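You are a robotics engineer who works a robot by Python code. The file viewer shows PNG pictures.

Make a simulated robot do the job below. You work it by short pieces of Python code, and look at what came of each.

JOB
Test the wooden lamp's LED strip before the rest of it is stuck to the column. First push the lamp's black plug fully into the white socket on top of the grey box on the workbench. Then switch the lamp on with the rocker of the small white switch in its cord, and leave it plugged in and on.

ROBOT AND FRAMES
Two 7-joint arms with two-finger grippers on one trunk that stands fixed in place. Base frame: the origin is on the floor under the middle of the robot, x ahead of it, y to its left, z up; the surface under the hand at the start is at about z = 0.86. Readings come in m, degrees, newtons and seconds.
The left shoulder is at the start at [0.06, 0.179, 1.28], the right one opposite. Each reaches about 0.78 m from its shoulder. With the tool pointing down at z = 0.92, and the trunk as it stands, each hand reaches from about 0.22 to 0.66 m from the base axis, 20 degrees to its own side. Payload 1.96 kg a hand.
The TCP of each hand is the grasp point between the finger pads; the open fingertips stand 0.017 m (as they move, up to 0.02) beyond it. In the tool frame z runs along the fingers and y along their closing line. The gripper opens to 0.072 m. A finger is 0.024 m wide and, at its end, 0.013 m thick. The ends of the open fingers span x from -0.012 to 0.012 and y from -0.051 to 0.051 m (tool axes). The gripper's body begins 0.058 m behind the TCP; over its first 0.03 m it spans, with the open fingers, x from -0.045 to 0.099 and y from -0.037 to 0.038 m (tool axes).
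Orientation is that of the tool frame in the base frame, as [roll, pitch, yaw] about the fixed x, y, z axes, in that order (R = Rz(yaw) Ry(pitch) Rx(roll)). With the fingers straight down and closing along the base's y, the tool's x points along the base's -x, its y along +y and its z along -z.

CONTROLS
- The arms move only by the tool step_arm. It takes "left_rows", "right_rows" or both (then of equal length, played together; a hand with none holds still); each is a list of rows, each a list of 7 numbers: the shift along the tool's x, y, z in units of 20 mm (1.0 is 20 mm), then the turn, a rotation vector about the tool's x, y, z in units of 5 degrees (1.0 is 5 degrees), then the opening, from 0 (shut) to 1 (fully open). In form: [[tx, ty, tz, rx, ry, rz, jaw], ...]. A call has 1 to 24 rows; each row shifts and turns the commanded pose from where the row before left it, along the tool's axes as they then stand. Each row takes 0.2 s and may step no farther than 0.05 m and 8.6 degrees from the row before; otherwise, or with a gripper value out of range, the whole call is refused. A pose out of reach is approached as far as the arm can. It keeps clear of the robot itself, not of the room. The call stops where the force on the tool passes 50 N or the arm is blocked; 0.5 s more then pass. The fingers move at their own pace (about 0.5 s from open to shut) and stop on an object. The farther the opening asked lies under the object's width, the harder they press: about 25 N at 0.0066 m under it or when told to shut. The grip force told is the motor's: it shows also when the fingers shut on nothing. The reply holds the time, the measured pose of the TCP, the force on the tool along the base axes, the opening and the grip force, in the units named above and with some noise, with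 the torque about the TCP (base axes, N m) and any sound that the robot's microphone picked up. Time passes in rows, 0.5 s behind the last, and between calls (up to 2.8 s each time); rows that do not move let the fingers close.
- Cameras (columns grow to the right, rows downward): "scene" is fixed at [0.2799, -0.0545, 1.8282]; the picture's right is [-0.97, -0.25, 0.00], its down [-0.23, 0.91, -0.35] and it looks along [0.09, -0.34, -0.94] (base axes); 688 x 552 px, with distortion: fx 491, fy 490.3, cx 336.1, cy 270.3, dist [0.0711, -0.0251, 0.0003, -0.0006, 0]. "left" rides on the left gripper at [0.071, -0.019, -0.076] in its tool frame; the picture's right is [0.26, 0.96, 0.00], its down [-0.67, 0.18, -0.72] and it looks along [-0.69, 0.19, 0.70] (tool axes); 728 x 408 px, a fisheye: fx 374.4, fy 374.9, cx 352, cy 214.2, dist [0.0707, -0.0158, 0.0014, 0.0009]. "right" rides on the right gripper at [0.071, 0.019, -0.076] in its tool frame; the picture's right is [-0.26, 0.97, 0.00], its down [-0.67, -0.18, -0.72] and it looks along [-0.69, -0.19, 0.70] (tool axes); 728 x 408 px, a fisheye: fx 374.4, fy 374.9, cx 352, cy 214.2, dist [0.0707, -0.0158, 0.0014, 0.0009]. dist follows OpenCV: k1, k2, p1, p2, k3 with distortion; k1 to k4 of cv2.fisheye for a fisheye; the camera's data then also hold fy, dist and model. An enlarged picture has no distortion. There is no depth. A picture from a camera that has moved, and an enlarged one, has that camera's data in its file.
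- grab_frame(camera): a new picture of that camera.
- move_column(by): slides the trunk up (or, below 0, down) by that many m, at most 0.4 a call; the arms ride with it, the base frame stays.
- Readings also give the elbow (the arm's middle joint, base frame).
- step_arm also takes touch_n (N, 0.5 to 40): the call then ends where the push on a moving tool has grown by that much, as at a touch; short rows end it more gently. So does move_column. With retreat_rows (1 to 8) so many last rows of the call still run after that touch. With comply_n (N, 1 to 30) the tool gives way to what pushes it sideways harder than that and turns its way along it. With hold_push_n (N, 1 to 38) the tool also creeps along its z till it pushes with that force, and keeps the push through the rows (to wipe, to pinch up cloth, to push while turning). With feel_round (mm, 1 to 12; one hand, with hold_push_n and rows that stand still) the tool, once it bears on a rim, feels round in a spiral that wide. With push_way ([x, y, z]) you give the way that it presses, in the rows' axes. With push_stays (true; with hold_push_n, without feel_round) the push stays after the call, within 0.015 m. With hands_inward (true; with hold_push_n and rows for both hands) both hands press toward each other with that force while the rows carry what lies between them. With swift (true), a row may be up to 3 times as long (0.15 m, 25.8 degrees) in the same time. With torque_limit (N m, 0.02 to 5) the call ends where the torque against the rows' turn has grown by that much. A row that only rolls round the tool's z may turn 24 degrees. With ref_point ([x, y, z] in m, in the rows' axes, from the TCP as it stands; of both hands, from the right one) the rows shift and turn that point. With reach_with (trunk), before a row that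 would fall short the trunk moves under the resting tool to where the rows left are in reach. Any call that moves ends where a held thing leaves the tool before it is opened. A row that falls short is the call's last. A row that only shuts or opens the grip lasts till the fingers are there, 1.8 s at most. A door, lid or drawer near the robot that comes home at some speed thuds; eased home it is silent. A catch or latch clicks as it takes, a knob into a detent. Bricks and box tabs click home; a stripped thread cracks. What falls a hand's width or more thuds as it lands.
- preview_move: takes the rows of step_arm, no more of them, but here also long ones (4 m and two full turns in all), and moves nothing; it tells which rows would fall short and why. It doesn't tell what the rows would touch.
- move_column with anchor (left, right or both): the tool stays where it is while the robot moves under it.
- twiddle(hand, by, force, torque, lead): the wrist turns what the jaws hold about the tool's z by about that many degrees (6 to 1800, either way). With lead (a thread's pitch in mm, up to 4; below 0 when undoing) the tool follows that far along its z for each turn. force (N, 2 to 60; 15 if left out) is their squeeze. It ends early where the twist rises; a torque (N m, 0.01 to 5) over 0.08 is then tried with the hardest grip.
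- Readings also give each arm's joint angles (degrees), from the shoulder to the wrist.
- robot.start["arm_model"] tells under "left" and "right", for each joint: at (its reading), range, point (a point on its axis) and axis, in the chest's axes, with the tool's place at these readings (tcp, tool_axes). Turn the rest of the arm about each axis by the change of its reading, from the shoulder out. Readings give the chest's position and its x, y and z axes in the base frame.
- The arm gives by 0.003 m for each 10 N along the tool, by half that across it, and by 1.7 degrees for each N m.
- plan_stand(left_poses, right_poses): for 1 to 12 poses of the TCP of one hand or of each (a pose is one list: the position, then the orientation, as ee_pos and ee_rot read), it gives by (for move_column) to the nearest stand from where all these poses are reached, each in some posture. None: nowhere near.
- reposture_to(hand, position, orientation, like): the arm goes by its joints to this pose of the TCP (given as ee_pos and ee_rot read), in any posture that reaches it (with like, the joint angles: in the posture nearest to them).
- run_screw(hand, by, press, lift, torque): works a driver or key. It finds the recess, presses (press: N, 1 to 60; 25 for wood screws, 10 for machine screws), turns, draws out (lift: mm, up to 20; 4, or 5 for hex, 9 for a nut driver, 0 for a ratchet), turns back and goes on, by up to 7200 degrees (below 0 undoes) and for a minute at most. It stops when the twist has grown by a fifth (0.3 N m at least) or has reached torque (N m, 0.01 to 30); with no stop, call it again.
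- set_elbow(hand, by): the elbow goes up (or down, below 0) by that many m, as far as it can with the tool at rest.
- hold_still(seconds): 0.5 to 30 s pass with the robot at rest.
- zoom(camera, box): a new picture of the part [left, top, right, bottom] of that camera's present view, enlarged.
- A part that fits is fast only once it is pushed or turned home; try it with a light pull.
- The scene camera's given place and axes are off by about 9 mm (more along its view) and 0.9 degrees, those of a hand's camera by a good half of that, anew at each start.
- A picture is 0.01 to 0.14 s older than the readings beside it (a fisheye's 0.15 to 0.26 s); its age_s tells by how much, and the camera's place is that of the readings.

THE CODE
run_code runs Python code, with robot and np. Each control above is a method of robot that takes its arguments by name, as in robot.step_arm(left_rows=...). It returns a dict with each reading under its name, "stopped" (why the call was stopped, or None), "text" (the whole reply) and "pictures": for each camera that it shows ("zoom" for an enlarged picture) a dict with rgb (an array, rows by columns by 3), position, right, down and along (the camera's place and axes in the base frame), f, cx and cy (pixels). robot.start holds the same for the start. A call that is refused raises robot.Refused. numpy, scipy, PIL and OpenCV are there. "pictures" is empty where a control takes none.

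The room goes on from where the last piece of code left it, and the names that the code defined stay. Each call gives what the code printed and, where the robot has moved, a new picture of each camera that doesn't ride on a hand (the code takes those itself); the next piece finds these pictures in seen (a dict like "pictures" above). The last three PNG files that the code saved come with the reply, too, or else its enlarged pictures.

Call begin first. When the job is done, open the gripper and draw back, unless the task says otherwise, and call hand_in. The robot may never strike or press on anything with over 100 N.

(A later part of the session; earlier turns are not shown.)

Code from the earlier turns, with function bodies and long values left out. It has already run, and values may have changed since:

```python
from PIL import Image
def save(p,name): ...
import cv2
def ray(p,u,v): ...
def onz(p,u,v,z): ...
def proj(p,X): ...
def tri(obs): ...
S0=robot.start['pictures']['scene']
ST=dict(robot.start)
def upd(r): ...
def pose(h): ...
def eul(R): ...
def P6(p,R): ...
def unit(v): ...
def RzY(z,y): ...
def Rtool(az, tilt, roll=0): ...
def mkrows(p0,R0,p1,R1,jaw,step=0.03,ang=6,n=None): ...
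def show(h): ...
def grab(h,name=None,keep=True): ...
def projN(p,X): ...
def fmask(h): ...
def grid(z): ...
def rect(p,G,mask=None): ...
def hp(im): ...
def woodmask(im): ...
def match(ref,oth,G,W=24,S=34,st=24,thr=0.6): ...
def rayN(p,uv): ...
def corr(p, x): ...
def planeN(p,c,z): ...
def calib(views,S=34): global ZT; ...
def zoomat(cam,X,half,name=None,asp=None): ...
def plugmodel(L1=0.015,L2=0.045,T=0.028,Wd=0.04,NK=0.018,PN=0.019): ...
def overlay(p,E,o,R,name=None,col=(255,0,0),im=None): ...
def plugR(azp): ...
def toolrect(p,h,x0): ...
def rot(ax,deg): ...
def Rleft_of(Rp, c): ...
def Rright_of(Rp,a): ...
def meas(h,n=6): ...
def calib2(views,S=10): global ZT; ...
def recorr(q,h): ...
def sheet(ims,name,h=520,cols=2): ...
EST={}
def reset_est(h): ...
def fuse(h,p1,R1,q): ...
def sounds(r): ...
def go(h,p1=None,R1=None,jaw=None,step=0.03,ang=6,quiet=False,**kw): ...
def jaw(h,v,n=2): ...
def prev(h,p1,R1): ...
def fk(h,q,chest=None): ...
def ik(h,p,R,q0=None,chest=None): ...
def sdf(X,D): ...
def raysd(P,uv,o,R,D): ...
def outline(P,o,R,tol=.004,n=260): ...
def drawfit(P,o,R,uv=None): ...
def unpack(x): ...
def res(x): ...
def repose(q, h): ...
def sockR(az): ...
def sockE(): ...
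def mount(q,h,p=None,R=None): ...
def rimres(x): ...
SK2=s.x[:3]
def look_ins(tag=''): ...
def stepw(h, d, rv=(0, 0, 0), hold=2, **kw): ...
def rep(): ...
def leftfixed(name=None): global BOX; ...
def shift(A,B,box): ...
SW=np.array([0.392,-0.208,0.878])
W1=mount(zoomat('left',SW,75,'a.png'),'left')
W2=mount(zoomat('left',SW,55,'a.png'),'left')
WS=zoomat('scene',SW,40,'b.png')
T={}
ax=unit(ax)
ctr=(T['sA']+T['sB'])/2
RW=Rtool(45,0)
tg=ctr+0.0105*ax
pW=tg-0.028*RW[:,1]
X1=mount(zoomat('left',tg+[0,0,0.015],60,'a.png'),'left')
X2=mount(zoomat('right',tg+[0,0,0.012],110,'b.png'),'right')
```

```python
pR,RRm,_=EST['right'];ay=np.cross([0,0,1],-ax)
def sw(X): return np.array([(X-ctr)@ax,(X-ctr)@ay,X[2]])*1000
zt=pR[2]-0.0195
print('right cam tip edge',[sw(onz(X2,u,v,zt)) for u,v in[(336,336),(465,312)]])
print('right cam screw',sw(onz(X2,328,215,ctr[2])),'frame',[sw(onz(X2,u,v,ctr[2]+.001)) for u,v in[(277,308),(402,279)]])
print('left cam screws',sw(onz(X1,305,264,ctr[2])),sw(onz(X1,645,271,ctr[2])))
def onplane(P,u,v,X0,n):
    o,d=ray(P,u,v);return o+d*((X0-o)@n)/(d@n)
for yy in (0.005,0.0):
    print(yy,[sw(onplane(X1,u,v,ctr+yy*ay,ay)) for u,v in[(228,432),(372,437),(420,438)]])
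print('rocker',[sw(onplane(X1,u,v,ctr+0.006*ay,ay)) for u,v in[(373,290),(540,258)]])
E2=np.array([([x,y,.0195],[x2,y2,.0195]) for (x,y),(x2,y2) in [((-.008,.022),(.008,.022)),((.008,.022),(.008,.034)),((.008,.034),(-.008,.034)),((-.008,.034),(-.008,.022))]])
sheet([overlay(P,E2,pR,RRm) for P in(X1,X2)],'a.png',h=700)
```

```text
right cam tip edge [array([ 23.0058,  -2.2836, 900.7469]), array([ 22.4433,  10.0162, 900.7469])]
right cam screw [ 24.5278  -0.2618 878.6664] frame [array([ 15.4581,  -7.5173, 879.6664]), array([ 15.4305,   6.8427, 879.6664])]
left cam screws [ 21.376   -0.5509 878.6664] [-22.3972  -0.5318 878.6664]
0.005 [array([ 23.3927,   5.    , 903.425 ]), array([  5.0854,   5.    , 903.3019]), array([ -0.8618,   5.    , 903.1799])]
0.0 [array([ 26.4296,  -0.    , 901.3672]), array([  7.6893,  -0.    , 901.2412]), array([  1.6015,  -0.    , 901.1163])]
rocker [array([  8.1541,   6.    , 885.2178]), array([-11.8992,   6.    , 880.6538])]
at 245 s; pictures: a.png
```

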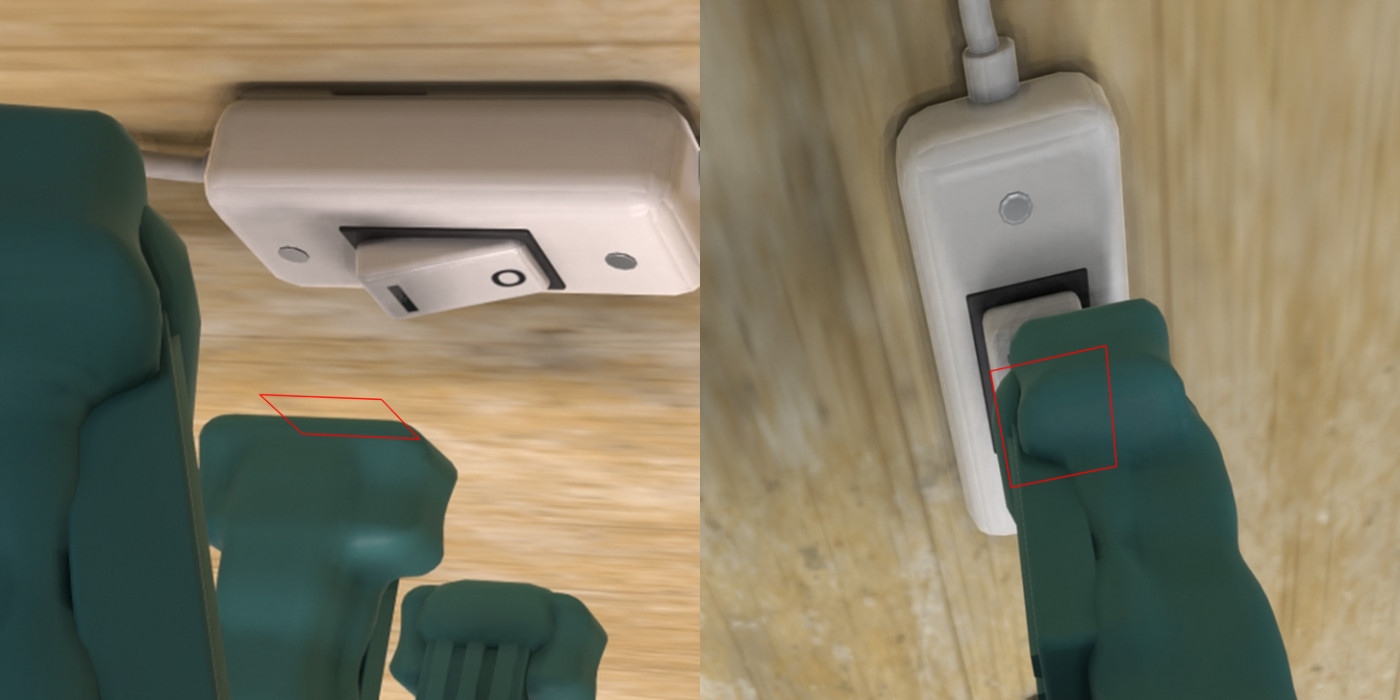

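```python
pW2=pR-0.0038*ay+0.0015*ax
go('right',[pW2[0],pW2[1],0.909],RW,step=0.003,touch_n=3)
zoomat('left',tg+[0,0,0.008],55,'a.png')
for i in range(14):
    r=stepw('right',[0,0,-0.001],hold=2);F=np.array(ST['right_wrist_force']);print(ST['right_ee_pos'],F)
    if 'heard' in r['text'] or np.linalg.norm(F)>10: break
zoomat('left',tg+[0,0,0.008],55,'b.png');
```

```text
right pos [0.408, -0.2395, 0.9101] rot [-179.9, 0.0, -135.0] F [0.6, -0.4, -0.8] T [0.02, -0.01, -0.01] open 0.0418 grip 0.1 q [10.8, 20.8, 1.1, 120.5, -0.6, 38.5, -54.4] elb [0.1877, -0.2032, 1.3194]
  err mm [ 1.1735 -0.7684  1.1   ] est [ 0.4072 -0.239   0.9094] deg 0.1
[0.4072, -0.2397, 0.9088] [-0.3 -0.9  0. ]
[0.4075, -0.2395, 0.908] [-0.5  0.1 -1. ]
[0.4065, -0.2394, 0.9068] [0.  0.6 0.1]
[0.4082, -0.2394, 0.9057] [ 0.5 -0.1  0. ]
[0.4075, -0.2388, 0.904] [0.3 0.4 0.5]
[0.4069, -0.239, 0.9036] [ 0.1 -0.3  0.4]
[0.4077, -0.2387, 0.9026] [0.2 0.5 1.9]
[0.4086, -0.2376, 0.9016] [-0.5  0.8 -1.3]
  >> heard: click
[0.4063, -0.2386, 0.9005] [-0.6  0.2  0.3]
at 253 s; pictures: scene, a.png, b.png
```

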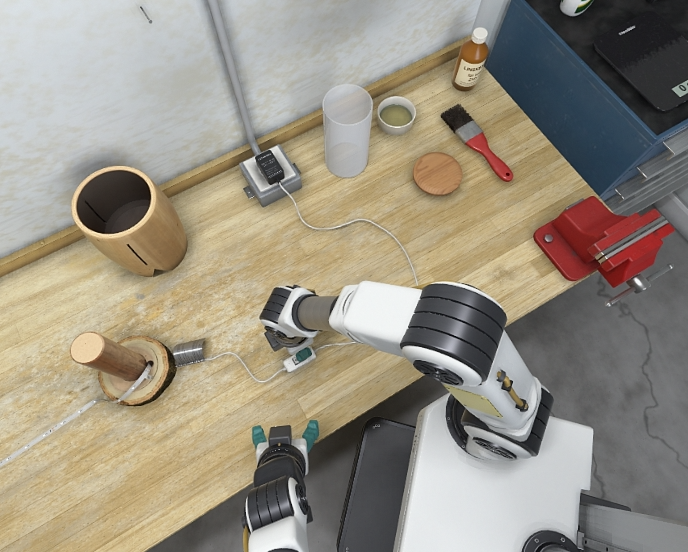

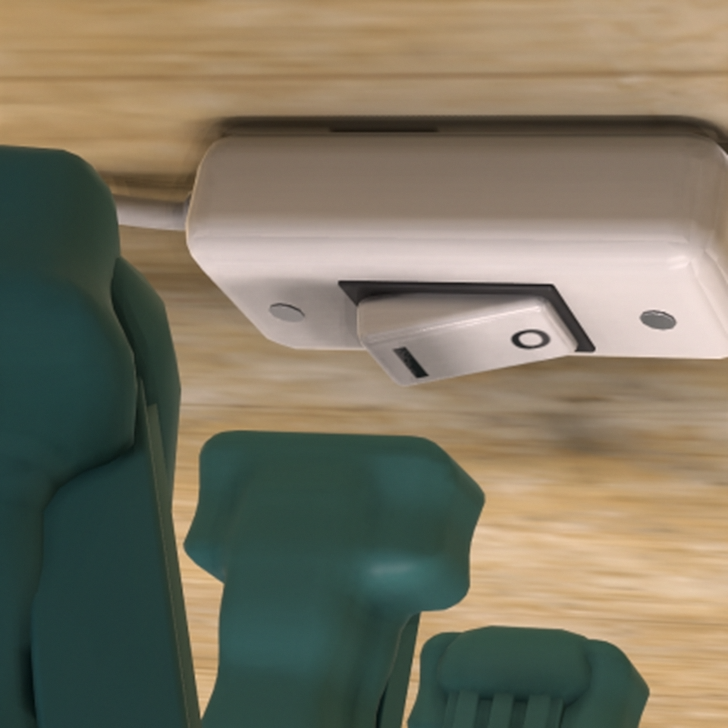

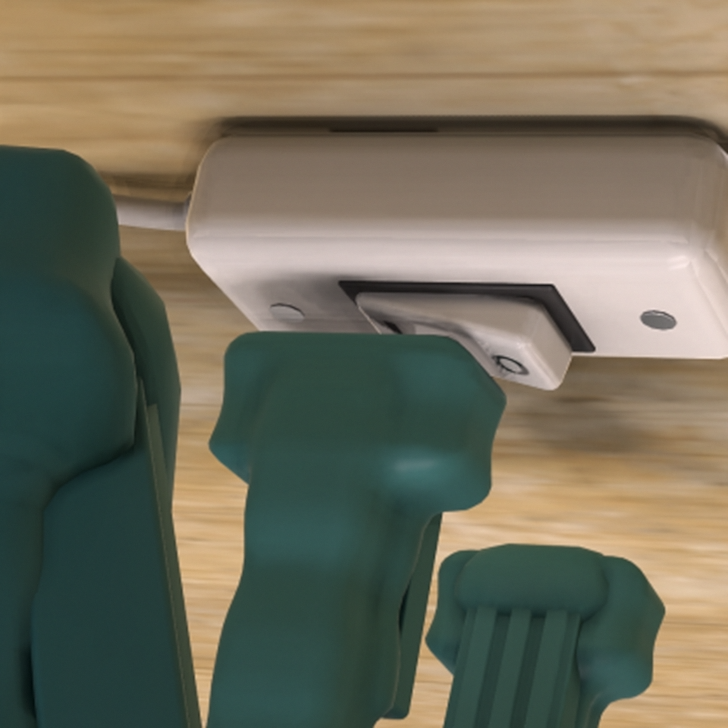

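```python
pR,RRm,_=EST['right']
go('right',pR+[0,0,0.06],RW,step=0.01)
upd(robot.hold_still(seconds=0.7))
zoomat('left',SW,55,'a.png')
go('right',[0.30,-0.42,1.04],Rtool(0,15),jaw=1.0,step=0.02,ang=5)
go('left',[0.37,-0.02,1.03],Rtool(-50,30),step=0.02,ang=5)
upd(robot.hold_still(seconds=3))
zoomat('scene',[0.74,-0.01,0.88],110,'b.png')
zoomat('scene',SK2+[-0.01,0.01,0.01],50,'c.png');
```

```text
right pos [0.4069, -0.239, 0.9636] rot [-179.9, 0.1, -135.0] F [-0.2, 0.8, -0.8] T [0.0, -0.02, 0.01] open 0.0418 grip 0.2 q [11.1, 13.3, 1.2, 119.1, -0.4, 47.3, -54.7] elb [0.1535, -0.1978, 1.3348]
  err mm [ 0.6 -0.4  3.1] est [ 0.4066 -0.2388  0.9622] deg 0.14
right pos [0.3021, -0.4201, 1.0378] rot [180.0, 14.9, -180.0] F [-0.2, 0.4, 0.6] T [-0.04, -0.02, -0.02] open 0.0722 grip 0.0 q [32.4, -2.7, -18.6, 123.8, 14.1, 50.1, -59.3] elb [0.0712, -0.2029, 1.3508]
  err mm [ 2.1 -0.1 -2.2] est [ 0.3017 -0.4201  1.0382] deg 0.1
left pos [0.3684, -0.0187, 1.0305] rot [179.8, 29.6, 129.8] F [-0.8, 0.8, -0.2] T [0.01, 0.02, 0.01] open 0.0722 grip 0.1 q [77.9, 19.2, 111.1, 132.7, -18.3, 26.7, -6.0] elb [0.1083, 0.2494, 1.3409]
  err mm [-1.6  1.3  0.5] est [ 0.3691 -0.0193  1.0303] deg 0.45
at 263 s; pictures: scene, a.png, b.png, c.png
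```

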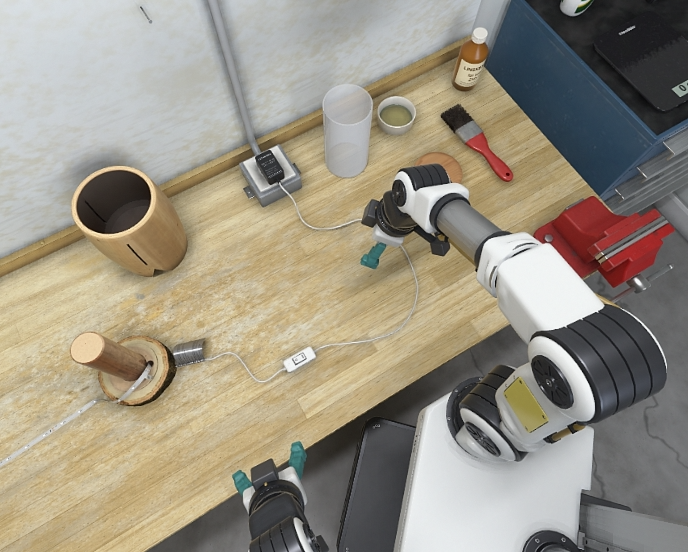

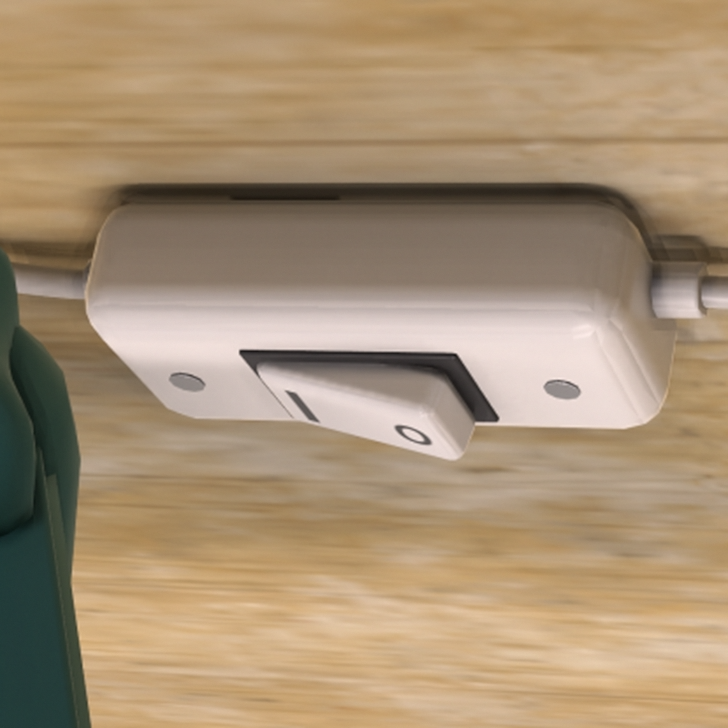

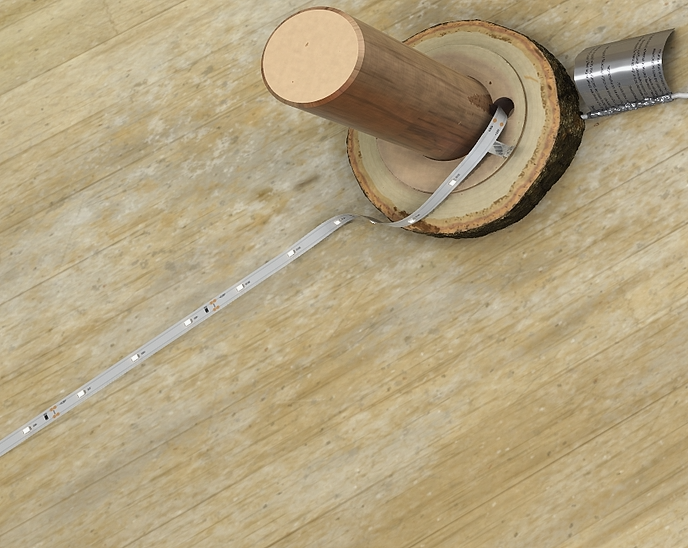

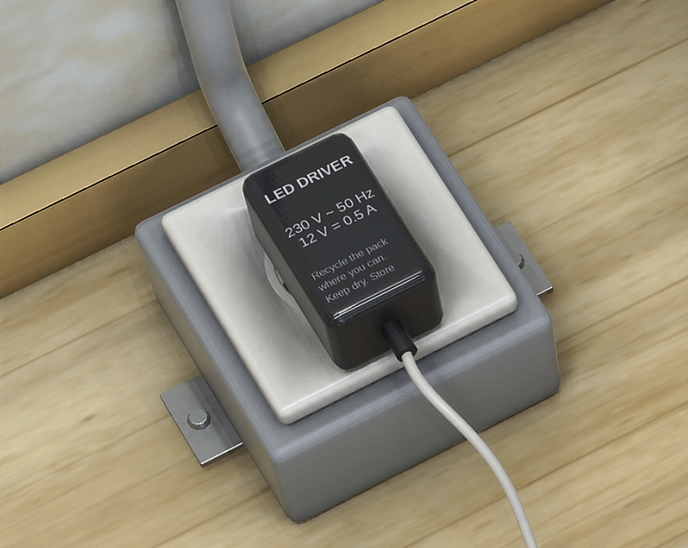

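```python
save(robot.zoom(camera='scene',box=[0,385,110,473])['pictures']['zoom'],'a.png')
S1=robot.grab_frame(camera='scene')['pictures']['scene']
d=cv2.absdiff(cv2.GaussianBlur(S0['rgb'],(0,0),1),cv2.GaussianBlur(S1['rgb'],(0,0),1)).max(-1)
Image.fromarray(np.clip(d.astype(int)*4,0,255).astype(np.uint8)).save('b.png')
show('left');show('right')
```

```text
left pos [0.3685, -0.0188, 1.0305] rot [179.8, 29.6, 129.8] F [-0.1, -0.1, 0.5] T [0.0, -0.01, 0.02] open 0.0722 grip 0.0 q [77.8, 19.3, 111.0, 132.7, -18.3, 26.7, -6.0] elb [0.1083, 0.2494, 1.3409]
right pos [0.3019, -0.419, 1.0396] rot [-179.9, 14.9, -179.9] F [0.4, 0.1, 0.4] T [0.01, -0.02, 0.05] open 0.0722 grip 0.0 q [32.4, -2.7, -18.6, 123.8, 14.0, 50.1, -59.3] elb [0.0712, -0.2029, 1.3508]
at 263 s; pictures: a.png, b.png
```

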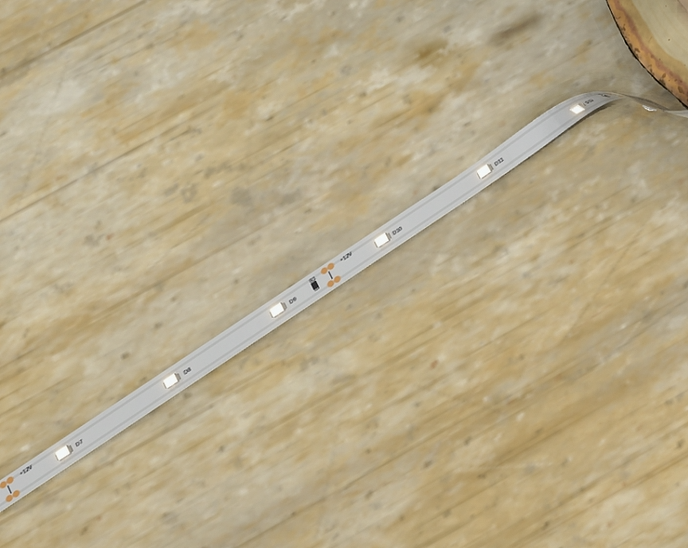

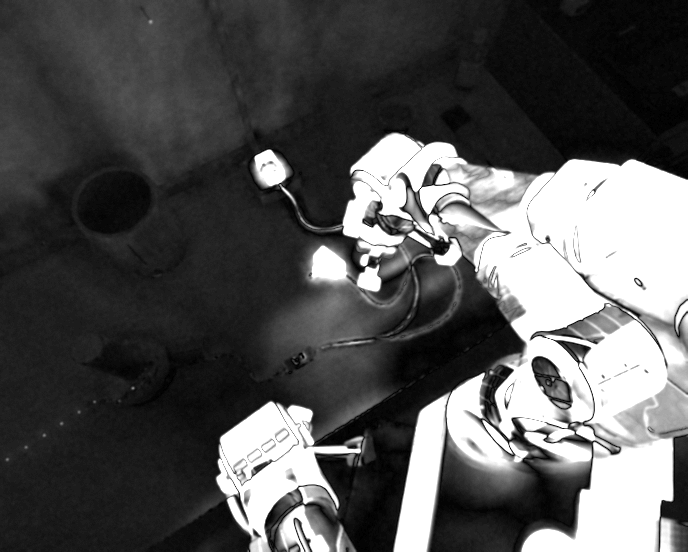

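Request:
hand_in()

```text
Handed in.
```

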